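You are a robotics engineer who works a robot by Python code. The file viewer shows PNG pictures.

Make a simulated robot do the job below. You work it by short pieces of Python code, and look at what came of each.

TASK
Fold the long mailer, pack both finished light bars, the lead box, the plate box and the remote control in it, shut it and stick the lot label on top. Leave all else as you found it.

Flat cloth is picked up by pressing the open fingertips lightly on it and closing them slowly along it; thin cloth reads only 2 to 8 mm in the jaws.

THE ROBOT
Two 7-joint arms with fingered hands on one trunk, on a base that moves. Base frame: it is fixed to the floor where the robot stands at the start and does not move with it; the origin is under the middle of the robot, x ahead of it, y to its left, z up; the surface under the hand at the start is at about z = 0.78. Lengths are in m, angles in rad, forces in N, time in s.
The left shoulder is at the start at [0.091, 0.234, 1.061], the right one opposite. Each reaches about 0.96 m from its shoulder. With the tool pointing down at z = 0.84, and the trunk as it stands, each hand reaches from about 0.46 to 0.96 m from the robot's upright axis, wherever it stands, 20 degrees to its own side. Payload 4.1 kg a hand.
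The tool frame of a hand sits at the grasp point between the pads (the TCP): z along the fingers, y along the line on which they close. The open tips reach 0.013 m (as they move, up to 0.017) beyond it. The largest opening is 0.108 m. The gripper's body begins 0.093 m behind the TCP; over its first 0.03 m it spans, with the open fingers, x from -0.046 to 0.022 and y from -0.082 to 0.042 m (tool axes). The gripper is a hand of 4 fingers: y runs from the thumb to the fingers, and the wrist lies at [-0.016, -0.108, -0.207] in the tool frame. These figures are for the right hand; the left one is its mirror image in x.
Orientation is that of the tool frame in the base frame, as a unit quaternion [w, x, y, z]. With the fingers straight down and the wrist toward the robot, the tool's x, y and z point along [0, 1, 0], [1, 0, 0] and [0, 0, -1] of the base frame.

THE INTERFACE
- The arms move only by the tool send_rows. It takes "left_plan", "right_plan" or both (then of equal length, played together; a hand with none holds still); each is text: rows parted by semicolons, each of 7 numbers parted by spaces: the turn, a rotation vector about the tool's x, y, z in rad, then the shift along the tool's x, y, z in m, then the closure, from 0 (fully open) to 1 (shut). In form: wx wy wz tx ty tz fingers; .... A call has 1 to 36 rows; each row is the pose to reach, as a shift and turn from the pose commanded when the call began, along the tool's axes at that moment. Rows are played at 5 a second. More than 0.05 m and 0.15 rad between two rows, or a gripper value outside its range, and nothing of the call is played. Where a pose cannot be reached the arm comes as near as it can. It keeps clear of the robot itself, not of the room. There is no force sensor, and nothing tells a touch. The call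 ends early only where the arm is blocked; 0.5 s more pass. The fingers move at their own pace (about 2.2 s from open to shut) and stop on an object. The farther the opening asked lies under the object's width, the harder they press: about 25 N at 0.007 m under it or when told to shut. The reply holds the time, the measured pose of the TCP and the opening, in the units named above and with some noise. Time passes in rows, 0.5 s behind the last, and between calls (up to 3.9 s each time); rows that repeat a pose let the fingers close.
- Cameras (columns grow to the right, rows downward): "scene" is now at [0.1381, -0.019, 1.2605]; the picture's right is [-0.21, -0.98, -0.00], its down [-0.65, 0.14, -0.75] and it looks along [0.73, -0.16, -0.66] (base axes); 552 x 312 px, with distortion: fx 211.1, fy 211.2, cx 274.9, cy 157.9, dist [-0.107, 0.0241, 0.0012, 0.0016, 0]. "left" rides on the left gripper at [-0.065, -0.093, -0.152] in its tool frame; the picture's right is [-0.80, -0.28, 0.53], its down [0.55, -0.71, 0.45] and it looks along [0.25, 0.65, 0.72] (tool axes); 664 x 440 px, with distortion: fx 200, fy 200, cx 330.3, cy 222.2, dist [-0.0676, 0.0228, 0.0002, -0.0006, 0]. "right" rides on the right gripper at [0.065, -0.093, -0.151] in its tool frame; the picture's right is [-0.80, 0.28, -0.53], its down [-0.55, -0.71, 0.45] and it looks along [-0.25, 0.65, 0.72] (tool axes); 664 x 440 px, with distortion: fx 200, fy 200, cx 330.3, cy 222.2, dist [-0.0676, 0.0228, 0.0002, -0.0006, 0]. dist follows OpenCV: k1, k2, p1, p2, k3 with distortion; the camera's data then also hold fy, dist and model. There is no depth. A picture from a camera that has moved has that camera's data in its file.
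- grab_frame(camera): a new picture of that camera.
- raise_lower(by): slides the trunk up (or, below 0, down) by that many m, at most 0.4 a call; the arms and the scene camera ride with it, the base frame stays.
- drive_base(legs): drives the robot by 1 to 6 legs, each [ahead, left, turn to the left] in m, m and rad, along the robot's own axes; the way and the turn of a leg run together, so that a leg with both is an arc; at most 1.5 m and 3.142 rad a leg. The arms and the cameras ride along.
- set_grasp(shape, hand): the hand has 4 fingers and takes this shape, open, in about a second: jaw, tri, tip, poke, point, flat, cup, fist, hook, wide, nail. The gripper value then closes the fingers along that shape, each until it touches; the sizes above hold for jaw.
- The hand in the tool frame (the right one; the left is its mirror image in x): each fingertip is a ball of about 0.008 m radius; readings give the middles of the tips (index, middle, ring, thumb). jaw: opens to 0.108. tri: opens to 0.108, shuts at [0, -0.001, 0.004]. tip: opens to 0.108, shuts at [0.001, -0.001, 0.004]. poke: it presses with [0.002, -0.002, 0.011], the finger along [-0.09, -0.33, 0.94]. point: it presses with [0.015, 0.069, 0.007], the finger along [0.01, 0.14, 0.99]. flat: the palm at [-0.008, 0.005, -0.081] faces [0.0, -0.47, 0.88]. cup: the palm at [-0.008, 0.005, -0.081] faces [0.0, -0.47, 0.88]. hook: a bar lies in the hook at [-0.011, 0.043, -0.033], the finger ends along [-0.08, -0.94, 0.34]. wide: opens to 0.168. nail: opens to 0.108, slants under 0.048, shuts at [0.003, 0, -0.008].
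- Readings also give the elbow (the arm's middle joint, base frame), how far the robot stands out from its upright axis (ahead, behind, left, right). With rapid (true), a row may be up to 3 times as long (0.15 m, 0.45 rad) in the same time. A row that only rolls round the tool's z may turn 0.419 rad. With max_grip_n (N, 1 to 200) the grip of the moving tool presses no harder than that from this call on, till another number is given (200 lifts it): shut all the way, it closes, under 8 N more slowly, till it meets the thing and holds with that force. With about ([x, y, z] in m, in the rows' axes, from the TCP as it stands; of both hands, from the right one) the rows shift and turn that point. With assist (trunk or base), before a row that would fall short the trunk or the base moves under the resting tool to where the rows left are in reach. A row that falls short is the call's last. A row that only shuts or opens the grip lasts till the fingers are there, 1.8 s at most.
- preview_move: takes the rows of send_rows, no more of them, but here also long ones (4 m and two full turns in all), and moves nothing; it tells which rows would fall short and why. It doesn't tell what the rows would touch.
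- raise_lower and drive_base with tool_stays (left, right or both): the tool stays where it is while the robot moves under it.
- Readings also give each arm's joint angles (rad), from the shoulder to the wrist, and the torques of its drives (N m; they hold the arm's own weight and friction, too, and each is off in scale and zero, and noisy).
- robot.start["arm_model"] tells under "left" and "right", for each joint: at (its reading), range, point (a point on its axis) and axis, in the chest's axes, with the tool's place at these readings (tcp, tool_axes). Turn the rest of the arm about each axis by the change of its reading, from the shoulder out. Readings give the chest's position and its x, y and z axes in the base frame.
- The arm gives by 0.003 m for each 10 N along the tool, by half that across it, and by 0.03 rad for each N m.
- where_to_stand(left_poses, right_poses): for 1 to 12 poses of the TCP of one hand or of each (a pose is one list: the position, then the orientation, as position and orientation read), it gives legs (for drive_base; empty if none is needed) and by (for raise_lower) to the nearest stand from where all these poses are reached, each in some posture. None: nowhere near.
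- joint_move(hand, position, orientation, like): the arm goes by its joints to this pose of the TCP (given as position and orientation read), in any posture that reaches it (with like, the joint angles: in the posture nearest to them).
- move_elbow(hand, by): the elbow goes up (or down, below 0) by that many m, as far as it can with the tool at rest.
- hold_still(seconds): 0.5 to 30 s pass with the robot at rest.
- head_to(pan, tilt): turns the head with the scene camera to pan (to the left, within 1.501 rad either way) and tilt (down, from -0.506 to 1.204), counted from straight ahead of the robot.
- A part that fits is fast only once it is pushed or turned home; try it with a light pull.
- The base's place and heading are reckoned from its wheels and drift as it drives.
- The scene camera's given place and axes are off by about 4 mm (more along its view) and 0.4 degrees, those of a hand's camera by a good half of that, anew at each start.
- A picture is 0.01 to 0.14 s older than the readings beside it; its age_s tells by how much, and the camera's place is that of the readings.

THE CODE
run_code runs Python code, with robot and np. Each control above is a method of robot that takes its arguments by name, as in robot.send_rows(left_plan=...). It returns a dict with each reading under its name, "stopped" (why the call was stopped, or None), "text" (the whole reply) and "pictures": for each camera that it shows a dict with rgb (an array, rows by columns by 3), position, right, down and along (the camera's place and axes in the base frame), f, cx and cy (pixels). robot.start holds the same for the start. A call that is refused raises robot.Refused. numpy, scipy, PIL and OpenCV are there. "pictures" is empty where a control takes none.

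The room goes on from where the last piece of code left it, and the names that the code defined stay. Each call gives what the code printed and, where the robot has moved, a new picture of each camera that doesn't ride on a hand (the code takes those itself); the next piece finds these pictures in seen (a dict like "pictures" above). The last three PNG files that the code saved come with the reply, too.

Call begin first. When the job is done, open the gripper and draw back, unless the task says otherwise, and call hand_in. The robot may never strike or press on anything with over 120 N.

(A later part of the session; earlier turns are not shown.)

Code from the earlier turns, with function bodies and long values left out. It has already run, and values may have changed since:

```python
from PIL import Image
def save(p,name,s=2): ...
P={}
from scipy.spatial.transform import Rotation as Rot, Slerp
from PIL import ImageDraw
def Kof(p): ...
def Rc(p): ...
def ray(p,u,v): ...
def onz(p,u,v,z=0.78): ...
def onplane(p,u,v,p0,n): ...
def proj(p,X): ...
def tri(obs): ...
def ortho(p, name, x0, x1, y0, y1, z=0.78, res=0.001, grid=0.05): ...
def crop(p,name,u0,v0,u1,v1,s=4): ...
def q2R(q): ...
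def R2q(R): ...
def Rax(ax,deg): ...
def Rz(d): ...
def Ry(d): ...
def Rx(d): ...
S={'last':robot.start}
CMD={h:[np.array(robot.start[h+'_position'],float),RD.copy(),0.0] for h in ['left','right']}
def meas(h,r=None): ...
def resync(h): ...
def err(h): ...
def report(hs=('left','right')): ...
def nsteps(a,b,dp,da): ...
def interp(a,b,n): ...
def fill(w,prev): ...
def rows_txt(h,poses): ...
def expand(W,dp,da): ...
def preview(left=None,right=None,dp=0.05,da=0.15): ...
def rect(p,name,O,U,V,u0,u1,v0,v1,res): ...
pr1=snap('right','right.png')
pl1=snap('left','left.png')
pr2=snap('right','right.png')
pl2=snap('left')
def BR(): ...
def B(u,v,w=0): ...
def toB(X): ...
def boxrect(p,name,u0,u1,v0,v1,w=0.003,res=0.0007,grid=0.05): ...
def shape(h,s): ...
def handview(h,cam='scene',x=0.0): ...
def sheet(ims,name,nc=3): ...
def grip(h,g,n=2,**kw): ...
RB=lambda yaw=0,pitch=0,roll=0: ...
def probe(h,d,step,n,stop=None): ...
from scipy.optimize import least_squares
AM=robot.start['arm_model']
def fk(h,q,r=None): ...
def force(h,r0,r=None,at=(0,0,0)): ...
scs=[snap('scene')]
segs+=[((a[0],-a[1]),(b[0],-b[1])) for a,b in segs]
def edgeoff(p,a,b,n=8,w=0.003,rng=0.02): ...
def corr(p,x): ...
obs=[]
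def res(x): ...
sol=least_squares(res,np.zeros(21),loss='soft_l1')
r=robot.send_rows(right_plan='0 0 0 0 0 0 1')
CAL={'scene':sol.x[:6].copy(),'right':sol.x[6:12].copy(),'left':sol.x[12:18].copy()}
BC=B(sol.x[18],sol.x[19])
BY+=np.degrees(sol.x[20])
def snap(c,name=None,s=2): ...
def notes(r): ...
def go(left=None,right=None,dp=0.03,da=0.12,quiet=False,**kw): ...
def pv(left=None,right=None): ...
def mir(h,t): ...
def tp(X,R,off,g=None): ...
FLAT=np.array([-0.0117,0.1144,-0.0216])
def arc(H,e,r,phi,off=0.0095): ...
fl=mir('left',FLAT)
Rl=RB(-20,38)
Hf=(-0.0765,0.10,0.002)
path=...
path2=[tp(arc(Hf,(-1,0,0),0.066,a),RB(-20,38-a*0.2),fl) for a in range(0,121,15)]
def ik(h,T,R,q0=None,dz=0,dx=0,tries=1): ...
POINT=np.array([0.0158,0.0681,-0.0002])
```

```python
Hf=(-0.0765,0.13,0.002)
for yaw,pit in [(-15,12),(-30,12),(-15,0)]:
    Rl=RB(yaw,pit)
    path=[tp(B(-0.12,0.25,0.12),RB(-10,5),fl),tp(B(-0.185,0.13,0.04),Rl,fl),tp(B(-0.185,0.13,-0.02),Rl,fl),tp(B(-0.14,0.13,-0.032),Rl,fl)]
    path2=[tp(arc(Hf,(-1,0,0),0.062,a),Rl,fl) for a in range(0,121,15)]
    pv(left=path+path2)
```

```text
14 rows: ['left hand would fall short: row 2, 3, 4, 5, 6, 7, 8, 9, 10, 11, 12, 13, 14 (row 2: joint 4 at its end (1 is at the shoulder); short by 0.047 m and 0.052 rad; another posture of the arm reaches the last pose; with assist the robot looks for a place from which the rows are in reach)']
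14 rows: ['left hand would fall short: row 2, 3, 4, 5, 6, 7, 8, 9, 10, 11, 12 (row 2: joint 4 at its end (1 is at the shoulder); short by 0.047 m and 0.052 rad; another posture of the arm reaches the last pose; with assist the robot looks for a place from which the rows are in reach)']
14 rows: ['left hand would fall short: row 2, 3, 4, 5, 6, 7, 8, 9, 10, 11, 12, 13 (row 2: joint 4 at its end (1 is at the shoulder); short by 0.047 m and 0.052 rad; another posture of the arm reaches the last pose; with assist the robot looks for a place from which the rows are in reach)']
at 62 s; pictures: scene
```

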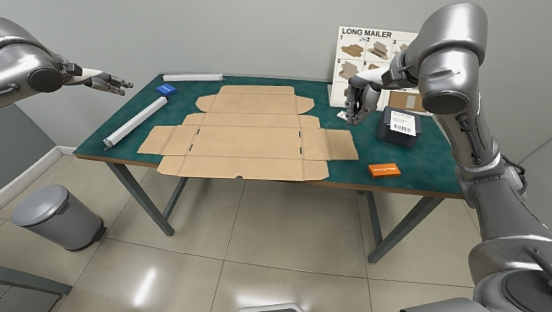

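```python
def drive(legs,**kw):
    r=robot.drive_base(legs=legs,**kw); S['last']=r; print(notes(r),r['stopped'],r['robot x, y, heading'])
    for h in CMD: resync(h)
def trunk(by,**kw):
    r=robot.raise_lower(by=by,**kw); S['last']=r; print(notes(r),r['stopped'],r['chest position'])
    for h in CMD: resync(h)
drive([[-0.078,0.128,0],[0,0,-0.134]])
def head(pan,tilt): S['last']=robot.head_to(pan=pan,tilt=tilt)
head(0,0.72)
def fitbox(ps,sg,apply=True,rng=0.02):
    global BC,BY
    ob=[]
    for p in ps:
        for a,b in sg:
            for d,uv,aa,nn in edgeoff(p,a,b,rng=rng): ob.append((toB(onz(p,*uv,0.783))[:2],aa,nn))
    def f(x):
        c,s=np.cos(x[2]),np.sin(x[2]); M=np.array([[c,s],[-s,c]])
        return np.array([((M@(X-x[:2]))-a)@nn*1000 for X,a,nn in ob])
    o=least_squares(f,np.zeros(3),loss='soft_l1'); print('fit n',len(ob),'du,dv mm',o.x[:2]*1000,'deg',np.degrees(o.x[2]),'rms',np.std(o.fun))
    if apply: BC=B(*o.x[:2]); BY+=np.degrees(o.x[2])
ps=[snap(c) for c in ['scene','left','right']]
for p in ps: fitbox([p],segs,False)
fitbox(ps,segs); print(BC,BY)
for yaw,pit in [(-15,12)]:
    Rl=RB(yaw,pit)
    path=[tp(B(-0.12,0.25,0.12),RB(-10,5),fl),tp(B(-0.185,0.13,0.04),Rl,fl),tp(B(-0.185,0.13,-0.02),Rl,fl),tp(B(-0.14,0.13,-0.032),Rl,fl)]
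    path2=[tp(arc(Hf,(-1,0,0),0.062,a),Rl,fl) for a in range(0,121,15)]
    pv(left=path+path2)
pv(right=[(B(0.01,-0.03,0.08),RB(70)),(B(0.01,-0.03,0.012),RB(70))])
```

```text
[] None [-0.0781, 0.1279, -0.137]
fit n 131 du,dv mm [ 1.01   -0.7473] deg 0.0001157826145094386 rms 0.6924726494201481
fit n 83 du,dv mm [-2.8924  1.5481] deg -0.04039748438315244 rms 1.9397944657616923
fit n 91 du,dv mm [-6.701  -1.6295] deg -0.8609980336398858 rms 1.6661318482320238
fit n 305 du,dv mm [-0.1968 -0.8222] deg -0.027587402828332566 rms 3.3159681680610498
[0.6568 0.0288 0.78  ] -7.719885468542508
14 rows: ['left hand would fall short: row 2, 3, 4 (row 2: joint 4 at its end (1 is at the shoulder); short by 0.034 m and 0.017 rad; another posture of the arm reaches the last pose; with assist the robot looks for a place from which the rows are in reach)']
3 rows: ['every row is in reach']
at 66 s; pictures: scene
```

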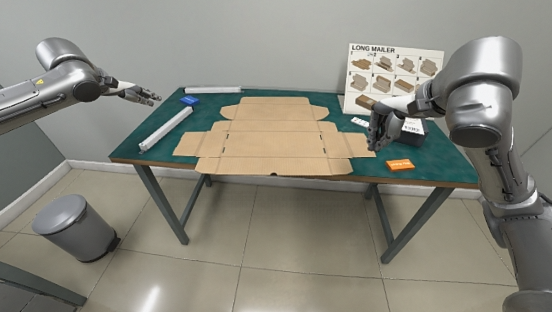

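```python
trunk(0.06)
raw=[]
def rawsnap(c):
    r=robot.grab_frame(camera=c); S['last']=r if 'left_position' in r else S['last']; return r['pictures'][c]
for (ul,vl,wl,yl,pl) in [(0.0,0.30,0.20,0,0),(0.0,0.25,0.14,-30,0),(0.05,0.2,0.14,-60,0),(0.0,0.22,0.2,-35,-20)]:
    go(left=[(B(ul,vl,wl),RB(yl,pl))],right=[(B(ul,-vl,wl),RB(-yl,pl))],quiet=True)
    robot.hold_still(seconds=0.5)
    for c in ['left','right','scene']:
        p=rawsnap(c); raw.append((c,p)); print(c,end=' '); fitbox([corr(p,CAL[c])],segs,False)
```

```text
[] None [-0.0743, 0.1283, 1.0931]
left fit n 98 du,dv mm [ 1.1118 -0.0399] deg 0.06003426443025495 rms 0.5776116203020017
right fit n 104 du,dv mm [-0.7594 -0.1109] deg 0.10222392210544343 rms 1.3564272004755042
scene fit n 139 du,dv mm [1.8923 0.0662] deg -0.0025846575559999776 rms 0.6670437667625218
left fit n 90 du,dv mm [-1.2075  1.1233] deg 0.13447017340170503 rms 2.032666127891295
right fit n 86 du,dv mm [ 0.0986 -3.1353] deg 0.012387666612170556 rms 1.7793442904226058
scene fit n 139 du,dv mm [1.6591 0.0314] deg 0.026447230133686363 rms 0.6416985394171046
left fit n 105 du,dv mm [0.2476 2.4033] deg 0.19817078425345258 rms 1.4378575687449766
right fit n 97 du,dv mm [-0.2714 -3.3852] deg -0.1715875232063319 rms 1.4442816611483158
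scene fit n 135 du,dv mm [1.5235 0.1731] deg 0.012510373160490326 rms 0.7762269009086843
left fit n 99 du,dv mm [0.7659 0.1724] deg 0.16220877269917625 rms 0.8583070888770687
right fit n 85 du,dv mm [-0.8838 -2.781 ] deg -0.11981162569225998 rms 1.4450656381516733
scene fit n 139 du,dv mm [2.4634 0.0942] deg 0.00891571281336577 rms 0.8949228785846151
at 77 s; pictures: scene
```

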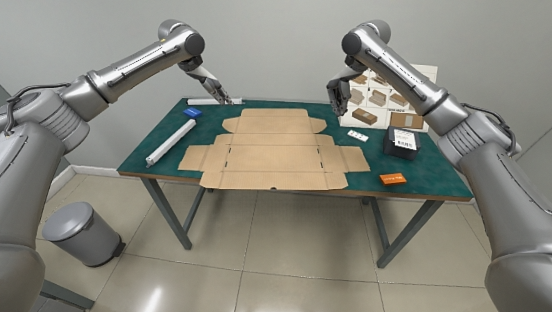

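```python
obs=[]
for nm,p in raw:
    pc=corr(p,CAL[nm])
    for k,(a,b) in enumerate(segs):
        for o in edgeoff(pc,a,b): obs.append((nm,p,k,o))
x0=np.r_[CAL['scene'],CAL['right'],CAL['left'],0,0,0]
def res2(x):
    r=res(x); return np.r_[r,(x[:6]-x0[:6])/np.r_[[0.0005]*3,[0.0005]*3]]
sol=least_squares(res2,x0,loss='soft_l1'); print(sol.x[:6],sol.x[6:12],sol.x[12:18],sol.x[18:],np.std(sol.fun[:-24])*2)
CAL={'scene':sol.x[:6].copy(),'right':sol.x[6:12].copy(),'left':sol.x[12:18].copy()}
BC=B(sol.x[18],sol.x[19]); BY+=np.degrees(sol.x[20]); print(BC,BY)
for c,p in raw: print(c,end=' '); fitbox([corr(p,CAL[c])],segs,False)
for yaw,pit in [(-15,12),(-25,12)]:
    Rl=RB(yaw,pit)
    path=[tp(B(-0.08,0.2,0.10),RB(-20,5),fl),tp(B(-0.18,0.13,0.03),Rl,fl),tp(B(-0.18,0.13,-0.02),Rl,fl),tp(B(-0.14,0.13,-0.032),Rl,fl)]
    path2=[tp(arc(Hf,(-1,0,0),0.062,a),Rl,fl) for a in range(0,121,15)]
    pv(left=path+path2)
```

```text
[ 0.0029  0.0022 -0.0052  0.0048  0.0088 -0.0021] [-0.0001  0.0042  0.0008 -0.0023 -0.0013 -0.0003] [ 0.001  -0.0032 -0.0015  0.0011  0.      0.0026] [ 0.0019 -0.0003  0.0002] 0.8372298391351356
[0.6586 0.0282 0.78  ] -7.708732833023153
left fit n 99 du,dv mm [0.8673 0.7119] deg -0.047533232192858176 rms 0.33470741992624026
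right fit n 104 du,dv mm [-0.0925 -0.1016] deg 0.10119659022044825 rms 0.43719444461560636
scene fit n 139 du,dv mm [ 0.0363 -0.019 ] deg -0.010213525948268649 rms 0.6145165127217963
left fit n 90 du,dv mm [-1.0791  0.0705] deg -0.0484620873980499 rms 0.8946892783112558
right fit n 86 du,dv mm [ 1.0044 -0.7333] deg -0.020743359836991392 rms 0.3776313674167139
scene fit n 139 du,dv mm [-0.1802 -0.0245] deg 0.011551071678375125 rms 0.5724865842400224
left fit n 107 du,dv mm [-0.4224  0.3133] deg 0.032784112195131894 rms 0.572124627267379
right fit n 98 du,dv mm [-0.9472  0.6381] deg -0.10029657616267046 rms 0.8473616435125029
scene fit n 135 du,dv mm [-0.2909  0.095 ] deg -0.0007710816559840042 rms 0.7964948475601649
left fit n 99 du,dv mm [ 0.8326 -0.9029] deg 0.009218853721500242 rms 0.8202139076310848
right fit n 86 du,dv mm [-0.7067 -0.4106] deg 0.008548715286016988 rms 0.4739303084118154
scene fit n 139 du,dv mm [ 0.5665 -0.009 ] deg -0.006725934078147026 rms 0.7753265959624386
14 rows: ['every row is in reach']
14 rows: ['every row is in reach']
at 77 s; pictures: scene
```

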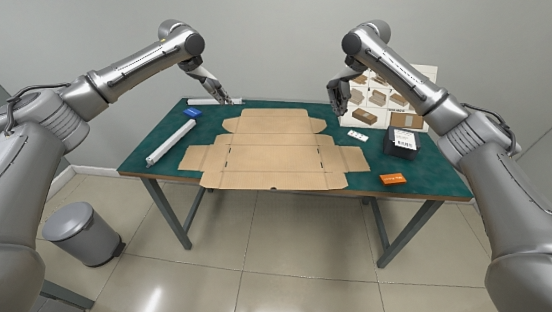

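```python
Rl=RB(-20,12)
go(left=[tp(B(-0.08,0.2,0.10),RB(-20,5),fl),tp(B(-0.18,0.13,0.03),Rl,fl)])
go(right=[(B(0.0,0.0,0.08),RB(70)),(B(0.0,0.0,0.022),RB(70))])
r0=S['last']
go(right=[(B(0.0,0.0,0.010),)],dp=0.004); print('F',force('right',r0))
go(left=[tp(B(-0.18,0.13,-0.02),Rl,fl),tp(B(-0.14,0.13,-0.032),Rl,fl)],dp=0.015)
snap('scene','scene.png',3); snap('right','right.png'); snap('left','left.png');
```

```text
left pos [0.3966 0.2215 0.765 ] err mm [-0.5  0.7 -0.1] deg [-0.2 -0.4 -0. ] gap 0.0 q [ 0.43  1.03 -1.17  2.52 -0.06 -1.24  1.24]
right pos [0.6583 0.0285 0.8013] err mm [-0.3  0.3 -0.7] deg [-0.2 -0.1  0.1] gap 0.0001 q [ 1.07  0.41 -0.78  1.3   1.25 -1.2  -0.36]
right pos [0.6567 0.0281 0.7957] err mm [-1.9 -0.1  5.7] deg [ 0.2 -0.2 -0.1] gap 0.0001 q [ 1.06  0.4  -0.78  1.3   1.24 -1.19 -0.37]
F [-0.3549  0.9083  9.0751]
left pos [0.4366 0.2158 0.7019] err mm [-0.2  0.4 -1.2] deg [-0.1 -0.2 -0. ] gap 0.0 q [ 0.43  0.97 -1.19  2.28 -0.1  -1.07  1.26]
at 88 s; pictures: scene, scene.png, right.png, left.png
```

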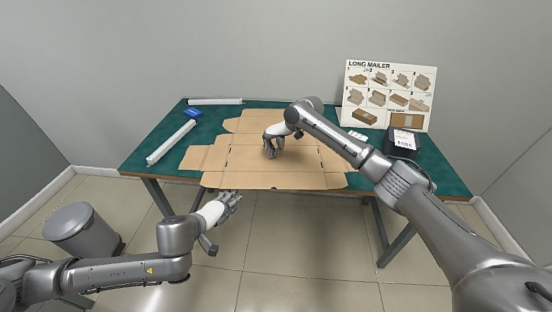

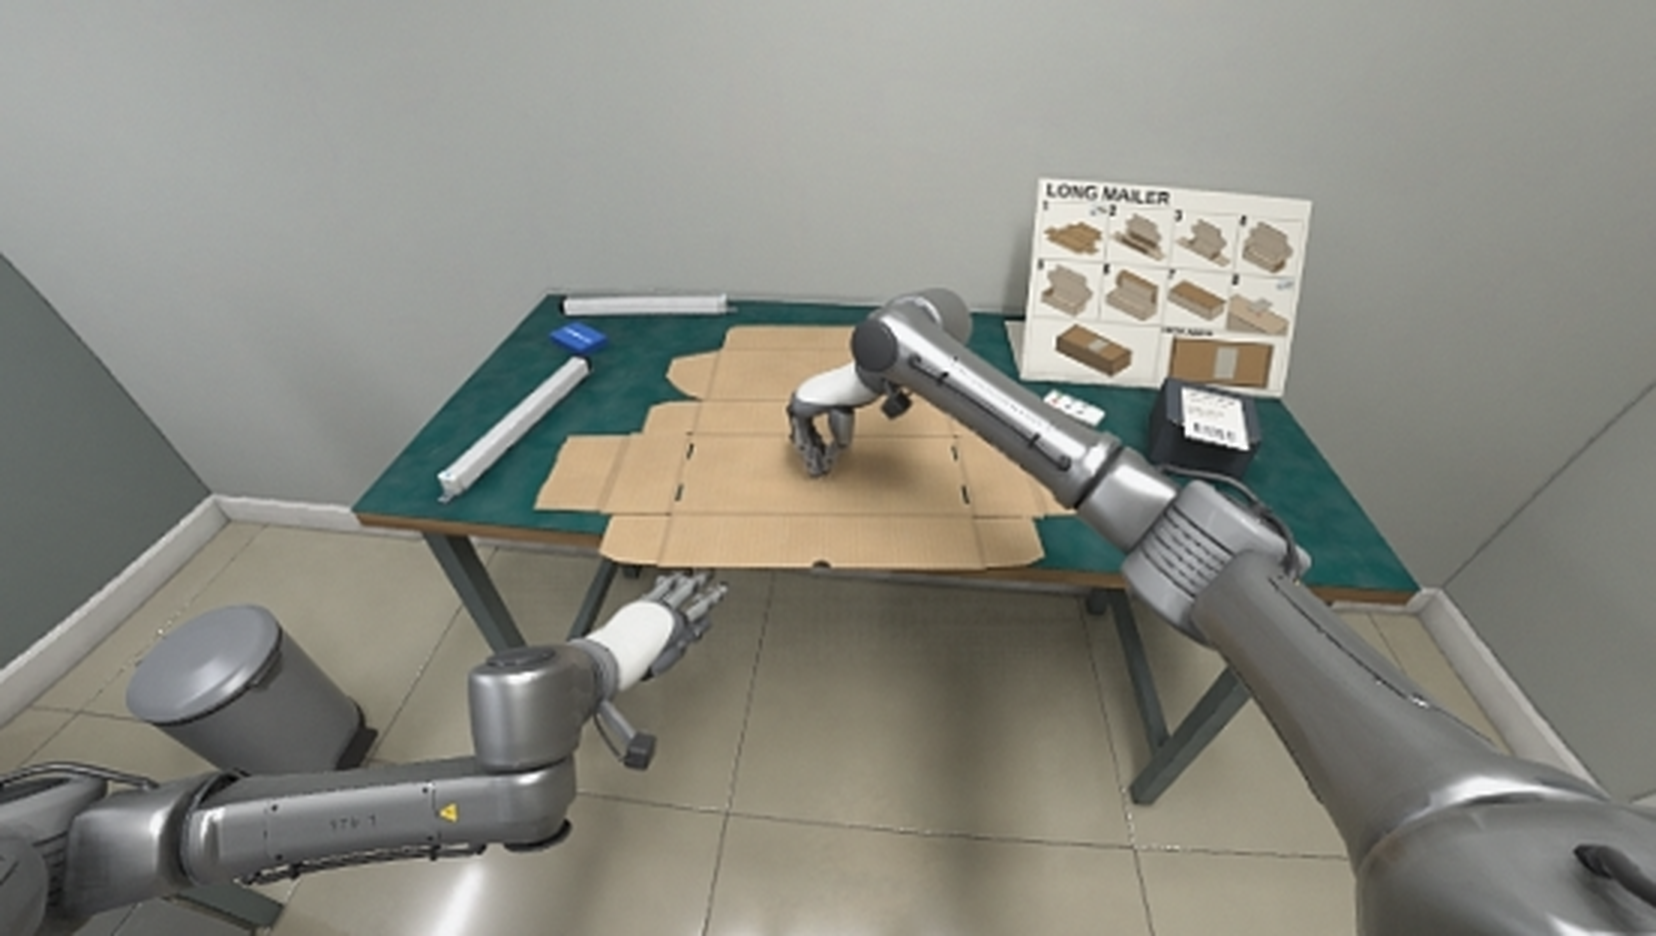

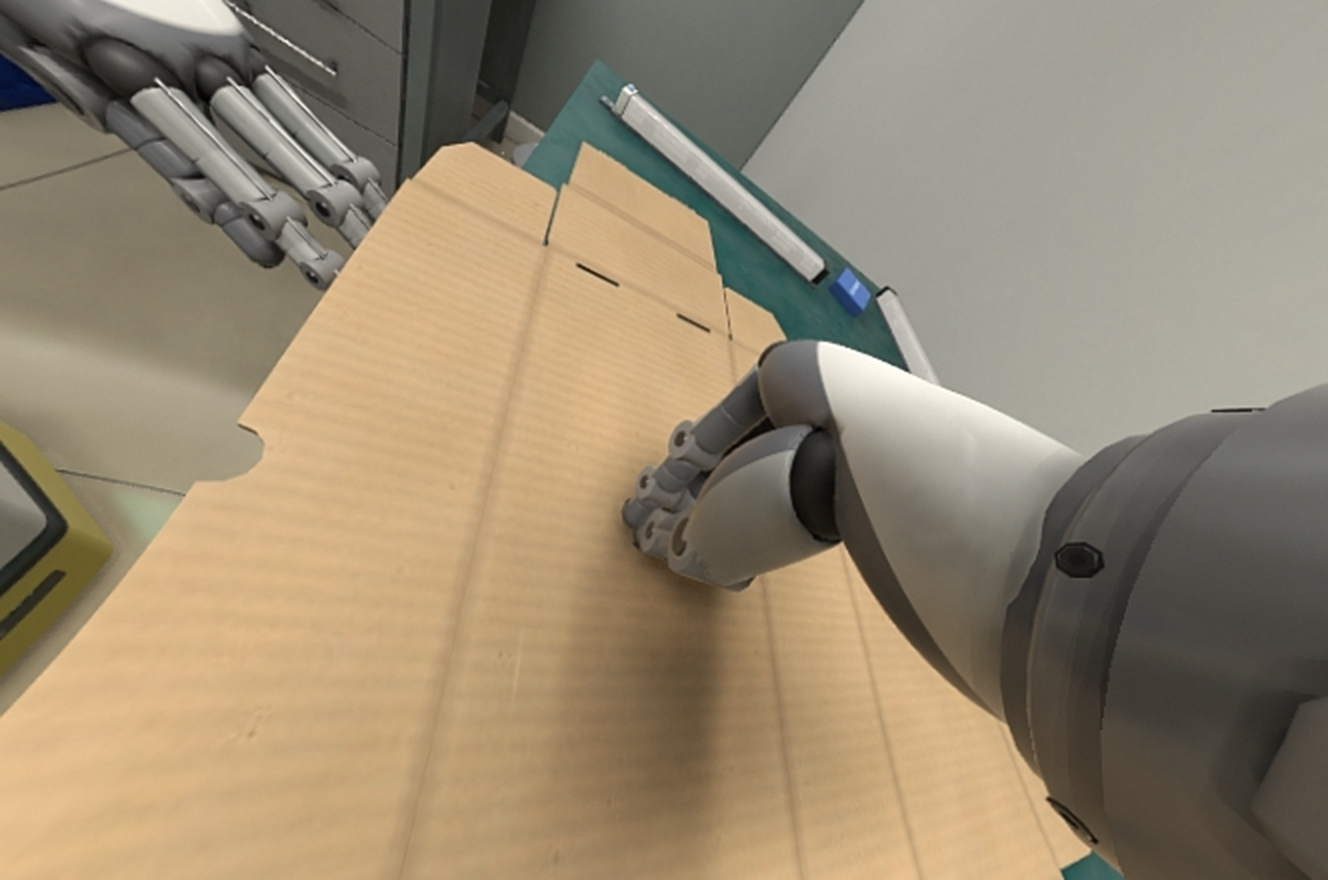

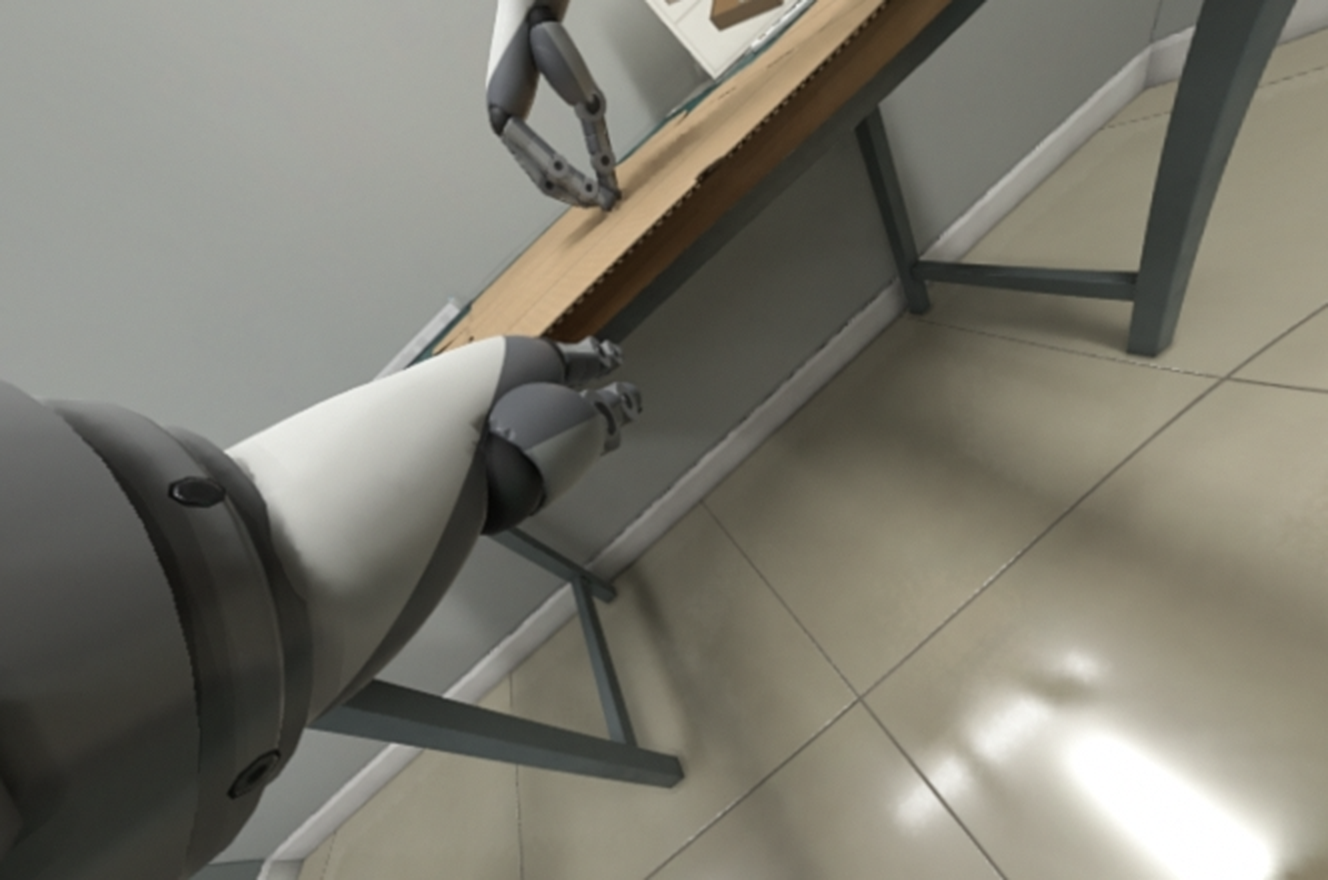

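```python
def hinge(p0,ax,deg):
    R=Rax(ax,deg); M=np.eye(4); M[:3,:3]=R; p0=np.array([p0[0],p0[1],0.0015]); M[:3,3]=p0-R@p0; return M
def model(A):
    g=lambda k:A.get(k,0); out={}
    def add(n,M,pts): out[n]=(M,np.array([[u,v,0.0015,1] for u,v in pts])@M.T[:,:3])
    I=np.eye(4); add('base',I,[(-.0765,-.184),(.0765,-.184),(.0765,.184),(-.0765,.184)])
    Mf=hinge((-.0765,0),[0,1,0],g('front')); add('front',Mf,[(-.0765,-.18),(-.159,-.18),(-.159,.18),(-.0765,.18)])
    Mb=hinge((.0765,0),[0,-1,0],g('back')); add('back',Mb,[(.0765,-.18),(.16,-.18),(.16,.18),(.0765,.18)])
    Ml=Mb@hinge((.16,0),[0,-1,0],g('lid')); add('lid',Ml,[(.16,-.171),(.311,-.171),(.311,.171),(.16,.171)])
    Mt=Ml@hinge((.311,0),[0,-1,0],g('tuck')); add('tuck',Mt,[(.311,-.168),(.37,-.168),(.383,-.163),(.389,-.15),(.389,.15),(.383,.163),(.37,.168),(.311,.168)])
    for s,n in ((1,'L'),(-1,'R')):
        ax=[s,0,0]; m=lambda pts:[(u,s*v) for u,v in pts]
        add('fe'+n,Mf@hinge((0,s*.18),ax,g('fe'+n)),m([(-.08,.18),(-.08,.248),(-.084,.252),(-.142,.252),(-.155,.228),(-.157,.18)]))
        add('be'+n,Mb@hinge((0,s*.18),ax,g('be'+n)),m([(.08,.18),(.08,.248),(.084,.252),(.142,.252),(.155,.228),(.158,.18)]))
        add('dust'+n,Ml@hinge((0,s*.171),ax,g('dust'+n)),m([(.162,.171),(.165,.19),(.18,.212),(.224,.246),(.279,.246),(.304,.171)]))
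        Mo=hinge((0,s*.184),ax,g('out'+n)); add('out'+n,Mo,m([(-.078,.184),(-.078,.266),(.078,.266),(.078,.184)]))
        Ms=Mo@hinge((0,s*.266),ax,g('sp'+n)); add('sp'+n,Ms,m([(-.0745,.266),(-.0745,.274),(.0745,.274),(.0745,.266)]))
        add('in'+n,Ms@hinge((0,s*.274),ax,g('in'+n)),m([(-.0745,.274),(-.0715,.354),(.0715,.354),(.0745,.274)]))
        add('slotA'+n,I,m([(-.056,.176),(-.025,.176)])); add('slotB'+n,I,m([(.056,.176),(.025,.176)]))
    return out
ANG={}
def over(p,name,A=None,s=2,box=None,only=None,pts=None):
    A=ANG if A is None else A
    box=box or (0,0,p['rgb'].shape[1],p['rgb'].shape[0])
    im=Image.fromarray(p['rgb']).crop(box); im=im.resize((im.width*s,im.height*s),Image.LANCZOS); d=ImageDraw.Draw(im,'RGBA')
    f=lambda uv:(uv+0.5-np.array(box[:2]))*s-0.5
    for n,(M,Pn) in model(A).items():
        if only is not None and n not in only: continue
        Q=np.vstack([np.linspace(Pn[i],Pn[(i+1)%len(Pn)],8) for i in range(len(Pn))])
        uv=f(proj(p,BC+Q@BR().T))
        for a,b in zip(uv[:-1],uv[1:]):
            if np.isfinite([a,b]).all() and np.abs([a,b]).max()<4000: d.line([tuple(a),tuple(b)],fill=(0,60,255,170))
    for X in (pts or []):
        a=f(proj(p,X))[0]; d.ellipse([a[0]-3,a[1]-3,a[0]+3,a[1]+3],outline=(255,0,0,255))
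    if name: im.save(name)
    return im
SB=(150,70,400,220)
r0=S['last']
go(left=[tp(arc(Hf,(-1,0,0),0.062,a),Rl,fl) for a in (0,10,20,30,40)],dp=0.008); print('F left',force('left',r0,at=fl),'right',force('right',r0))
ANG={'front':40}
over(snap('scene'),'scene.png',s=6,box=SB); over(snap('right'),'right.png');
```

```text
left pos [0.4451 0.2123 0.7672] err mm [-1.5 -1.8 -2.5] deg [-0.1  0.8  0.3] gap 0.0 q [ 0.55  1.03 -1.16  2.41  0.08 -1.18  1.25]
F left [-5.5885  2.821  -5.5089] right [-0.7107  0.1176  6.5285]
at 91 s; pictures: scene, scene.png, right.png
```

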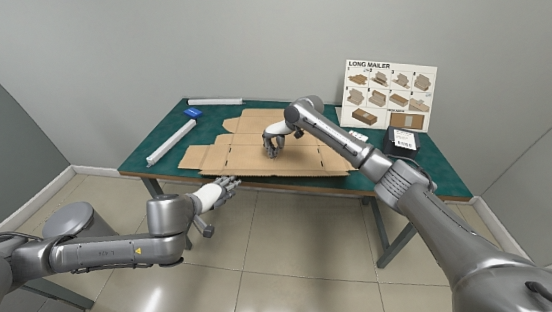

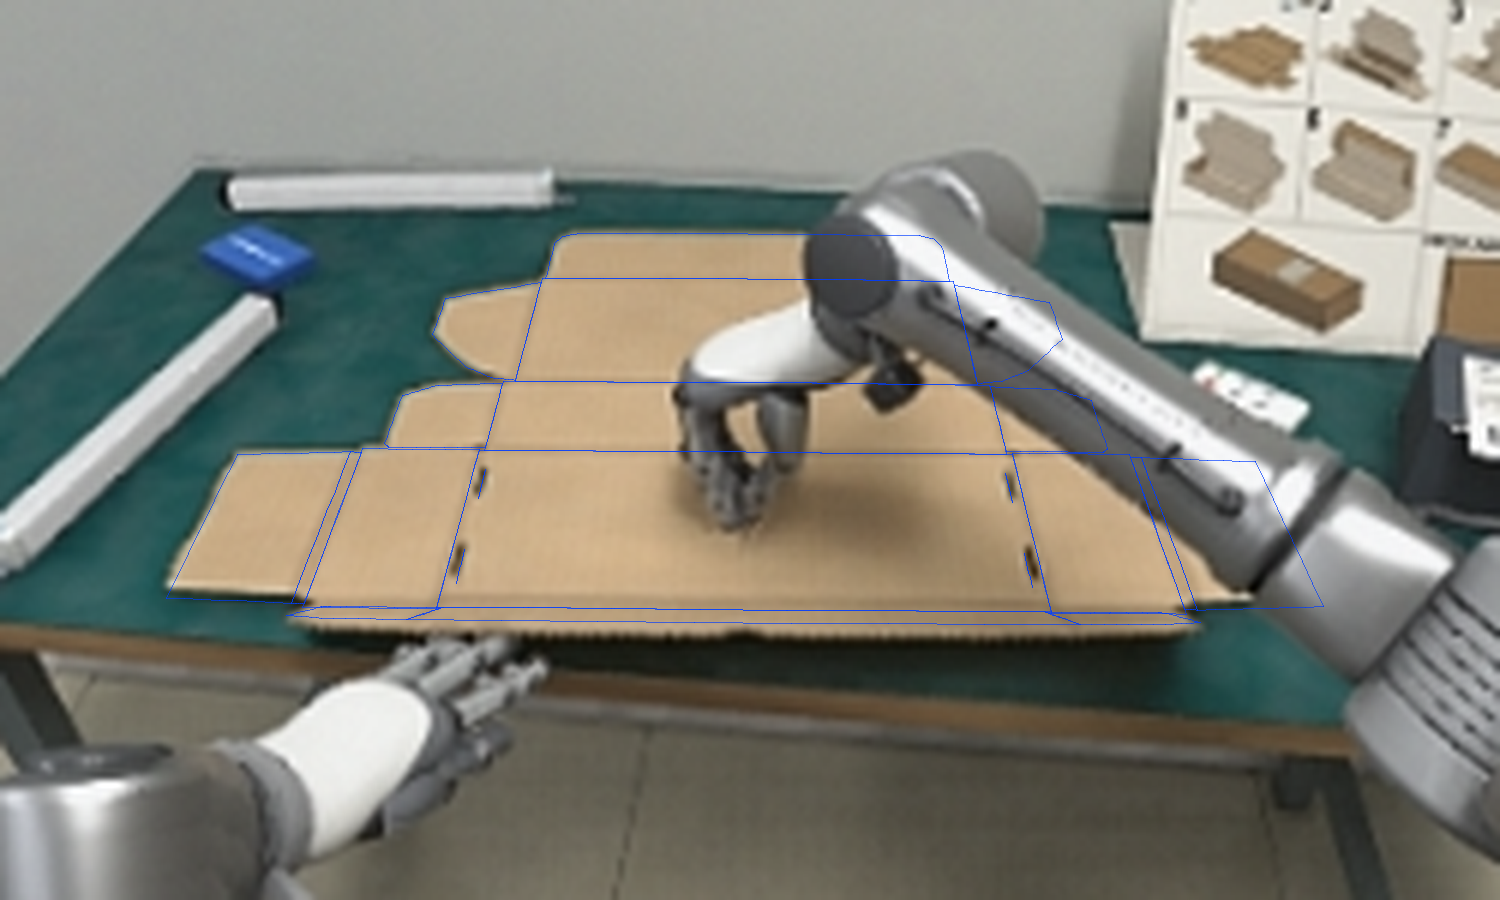

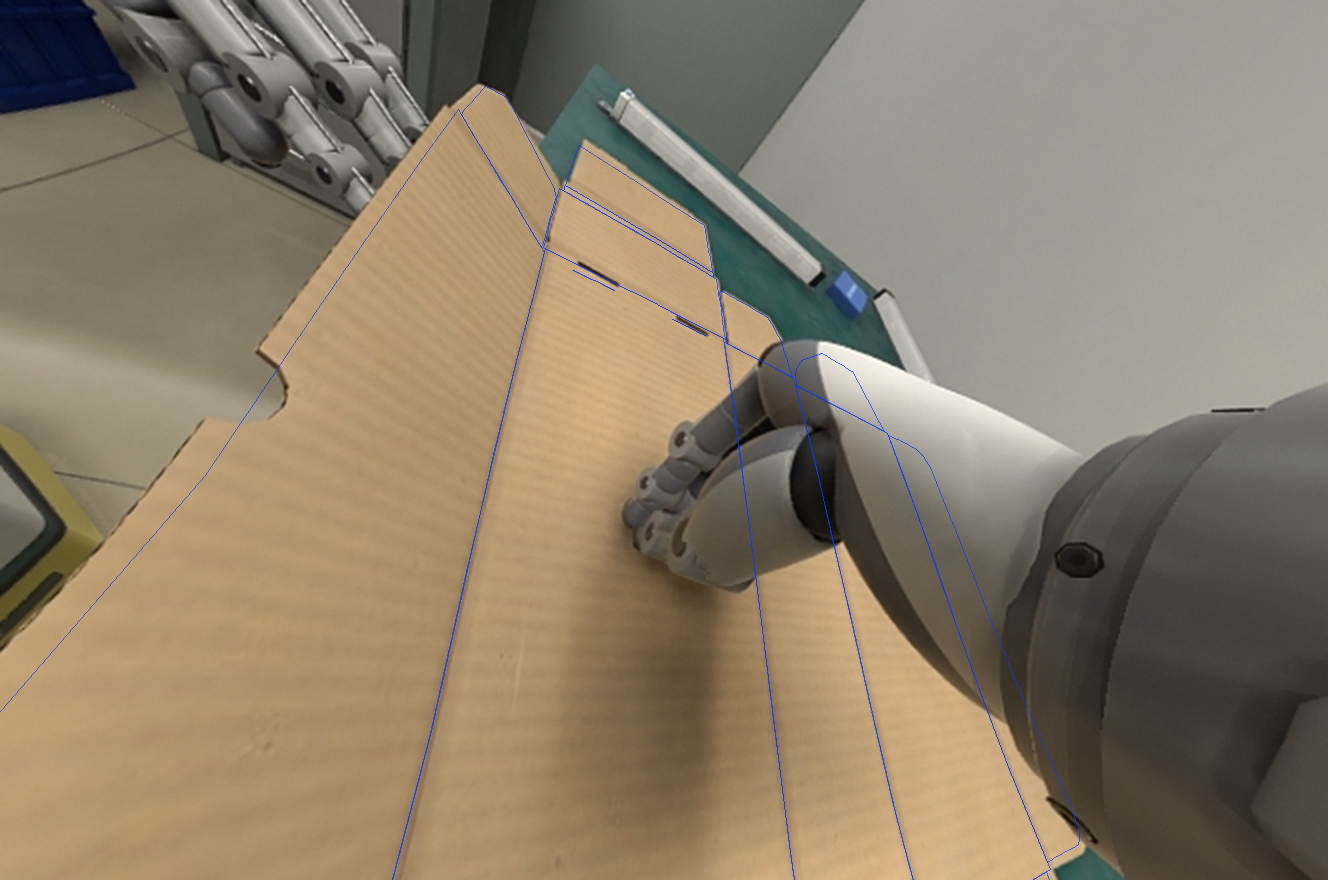

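```python
r0=S['last']
go(left=[tp(arc(Hf,(-1,0,0),0.075,15),Rl,fl),tp(B(-0.185,0.13,0.0),Rl,fl)],dp=0.008); print('F left',force('left',r0,at=fl),'right',force('right',r0))
robot.hold_still(seconds=1)
ANG={'front':15}
over(snap('left'),'left.png',only=['front','feR','base']); over(snap('right'),'right.png');
```

```text
left pos [0.3922 0.222  0.7355] err mm [0.  0.5 0.4] deg [-0.1 -0.2  0.1] gap 0.0 q [ 0.39  1.01 -1.2   2.45 -0.13 -1.19  1.25]
F left [ 9.0284 -4.3634  4.9087] right [ 1.9418  0.2674 -7.1928]
at 94 s; pictures: scene, left.png, right.png
```

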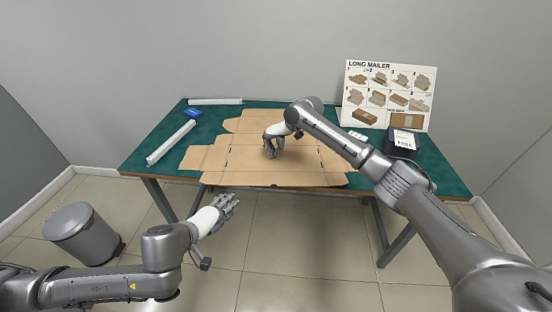

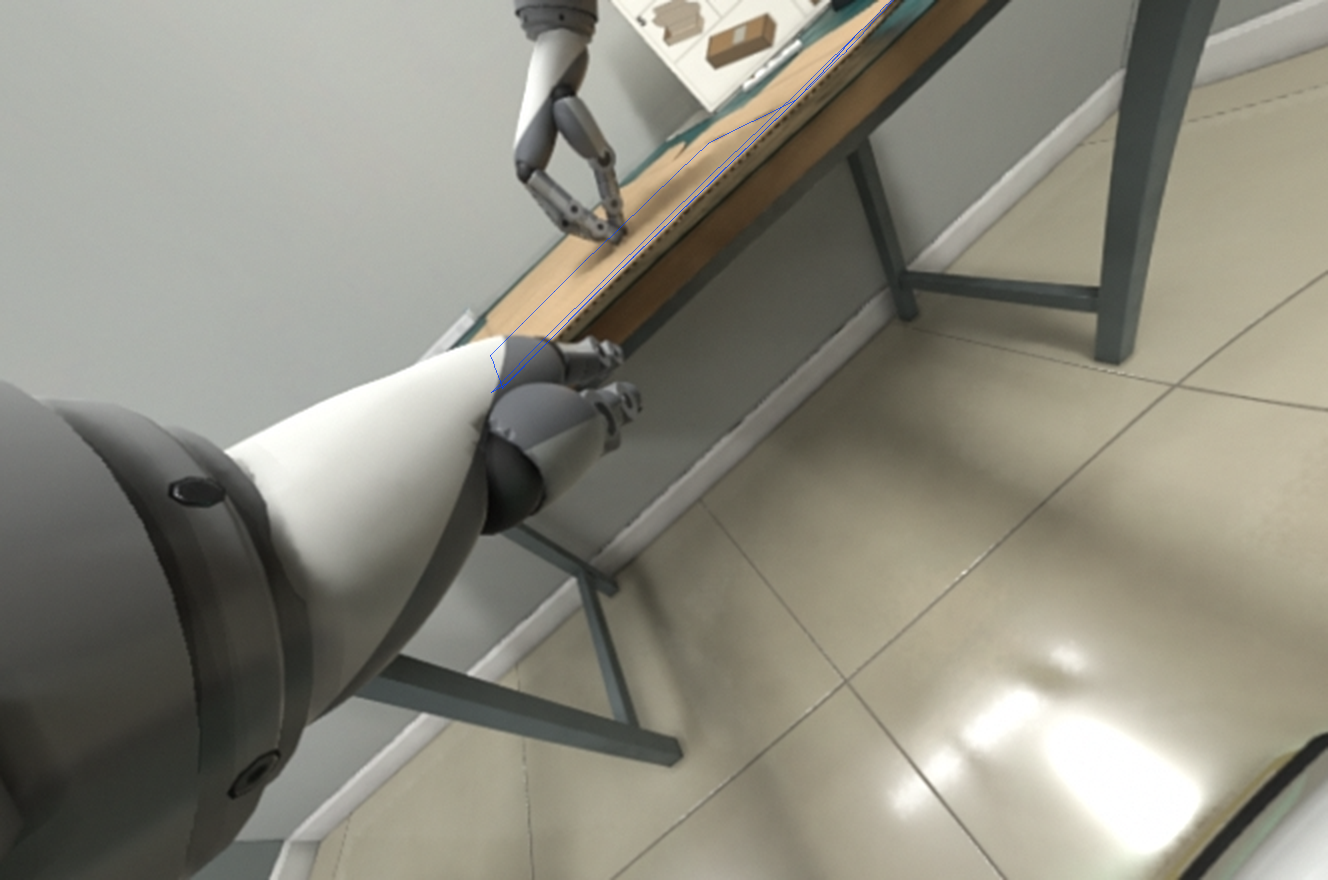

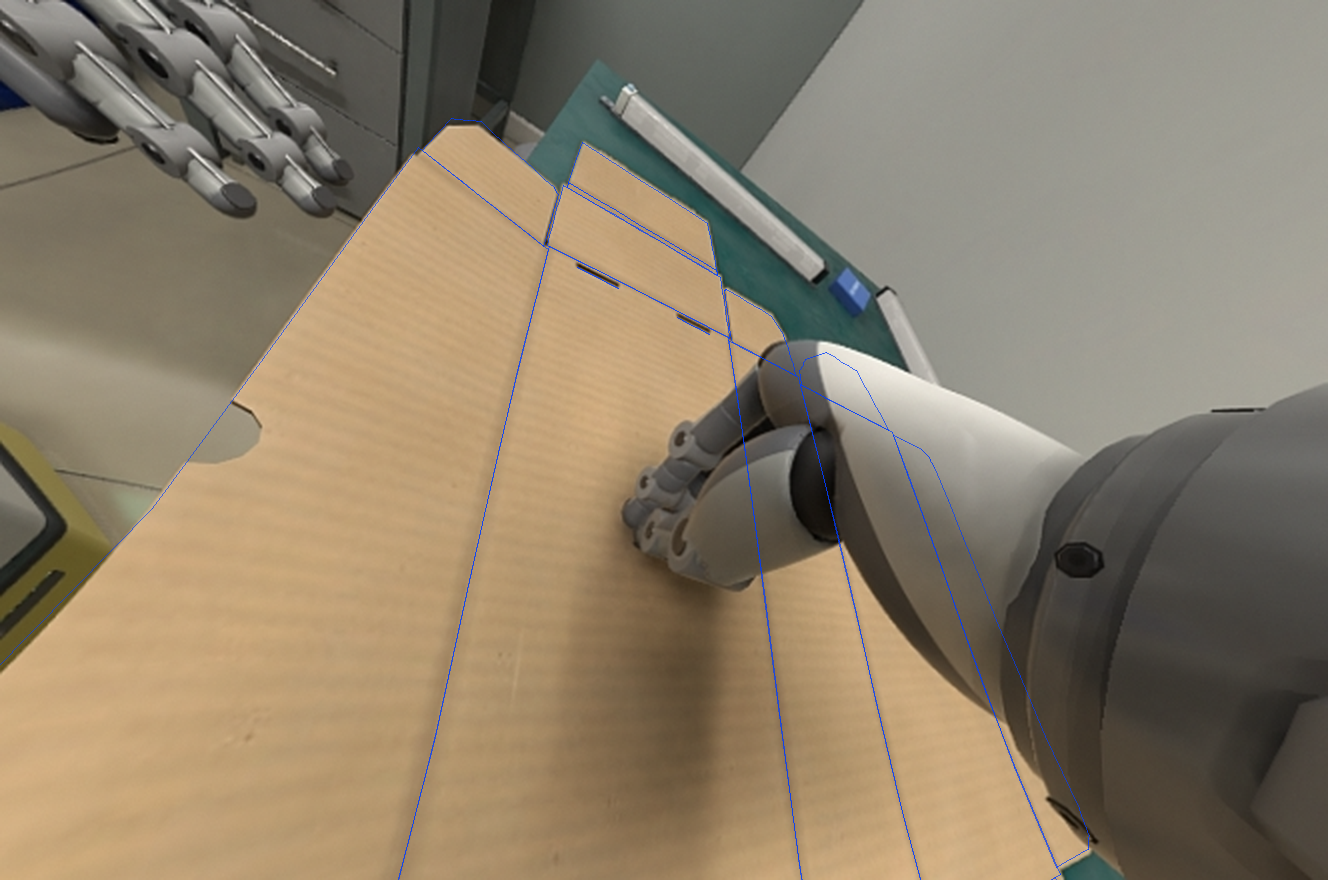

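```python
Hf=(-0.0765,0.0,0.002); Rl=RB(-20,12)
go(right=[(B(0.0,0.0,0.007),)],dp=0.004)
go(left=[tp(B(-0.18,0.05,-0.01),Rl,fl),tp(B(-0.165,0.0,-0.015),Rl,fl),tp(B(-0.152,0.0,-0.012),Rl,fl)],dp=0.015)
r0=S['last']
go(left=[tp(B(-0.150,0.0,0.005),Rl,fl)]+[tp(arc(Hf,(-1,0,0),0.066,a),Rl,fl) for a in (20,30,40,50,60)],dp=0.008); print('F left',force('left',r0,at=fl)@BR(),'right',force('right',r0)@BR())
go(left=[tp(arc(Hf,(-1,0,0),0.064,a),Rl,fl) for a in (70,80,90,100)],dp=0.008); print('F left',force('left',r0,at=fl)@BR(),'right',force('right',r0)@BR())
ANG={'front':100}
over(snap('right'),'right0.png');
go(left=[tp(arc(Hf,(-1,0,0),0.064,a),Rl,fl) for a in (90,80,70,60,50)],dp=0.008); print('F left',force('left',r0,at=fl)@BR(),'right',force('right',r0)@BR())
robot.hold_still(seconds=1)
ANG={'front':70}
over(snap('scene'),'scene.png',s=6,box=SB); over(snap('right'),'right.png');
```

```text
right pos [0.6557 0.0295 0.7942] err mm [-2.9  1.3  7.2] deg [ 0.2 -0.3  0.1] gap 0.0001 q [ 1.07  0.4  -0.78  1.29  1.24 -1.18 -0.38]
left pos [0.4076 0.0872 0.723 ] err mm [ 0.2 -1.  -0.1] deg [-0.1 -0.2 -0. ] gap 0.0 q [ 0.56  0.61 -1.29  2.25 -0.11 -1.42  1.24]
left pos [0.4388 0.0836 0.7861] err mm [-2.6 -0.  -3.4] deg [ 0.1  0.8 -0.1] gap 0.0 q [ 0.68  0.62 -1.17  2.31  0.09 -1.51  1.2 ]
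F left [-9.7066  2.1839 -4.6984] right [ 0.0434 -0.1901  0.0265]
left pos [0.4823 0.0773 0.8035] err mm [-1.7 -0.6  1.7] deg [-0.2 -0.5 -0.1] gap 0.0 q [ 0.75  0.63 -1.12  2.23  0.17 -1.44  1.17]
F left [-9.9537  2.1175  1.0514] right [ 0.4132 -0.3346  0.3455]
left pos [0.4345 0.0832 0.7795] err mm [ 0.2 -1.4 -0.5] deg [-0.2 -0.1  0.1] gap 0.0 q [ 0.67  0.62 -1.2   2.3   0.04 -1.49  1.21]
F left [-4.1438  1.4859  1.0081] right [ 0.2859 -0.1926  0.0446]
at 107 s; pictures: scene, right0.png, scene.png, right.png
```

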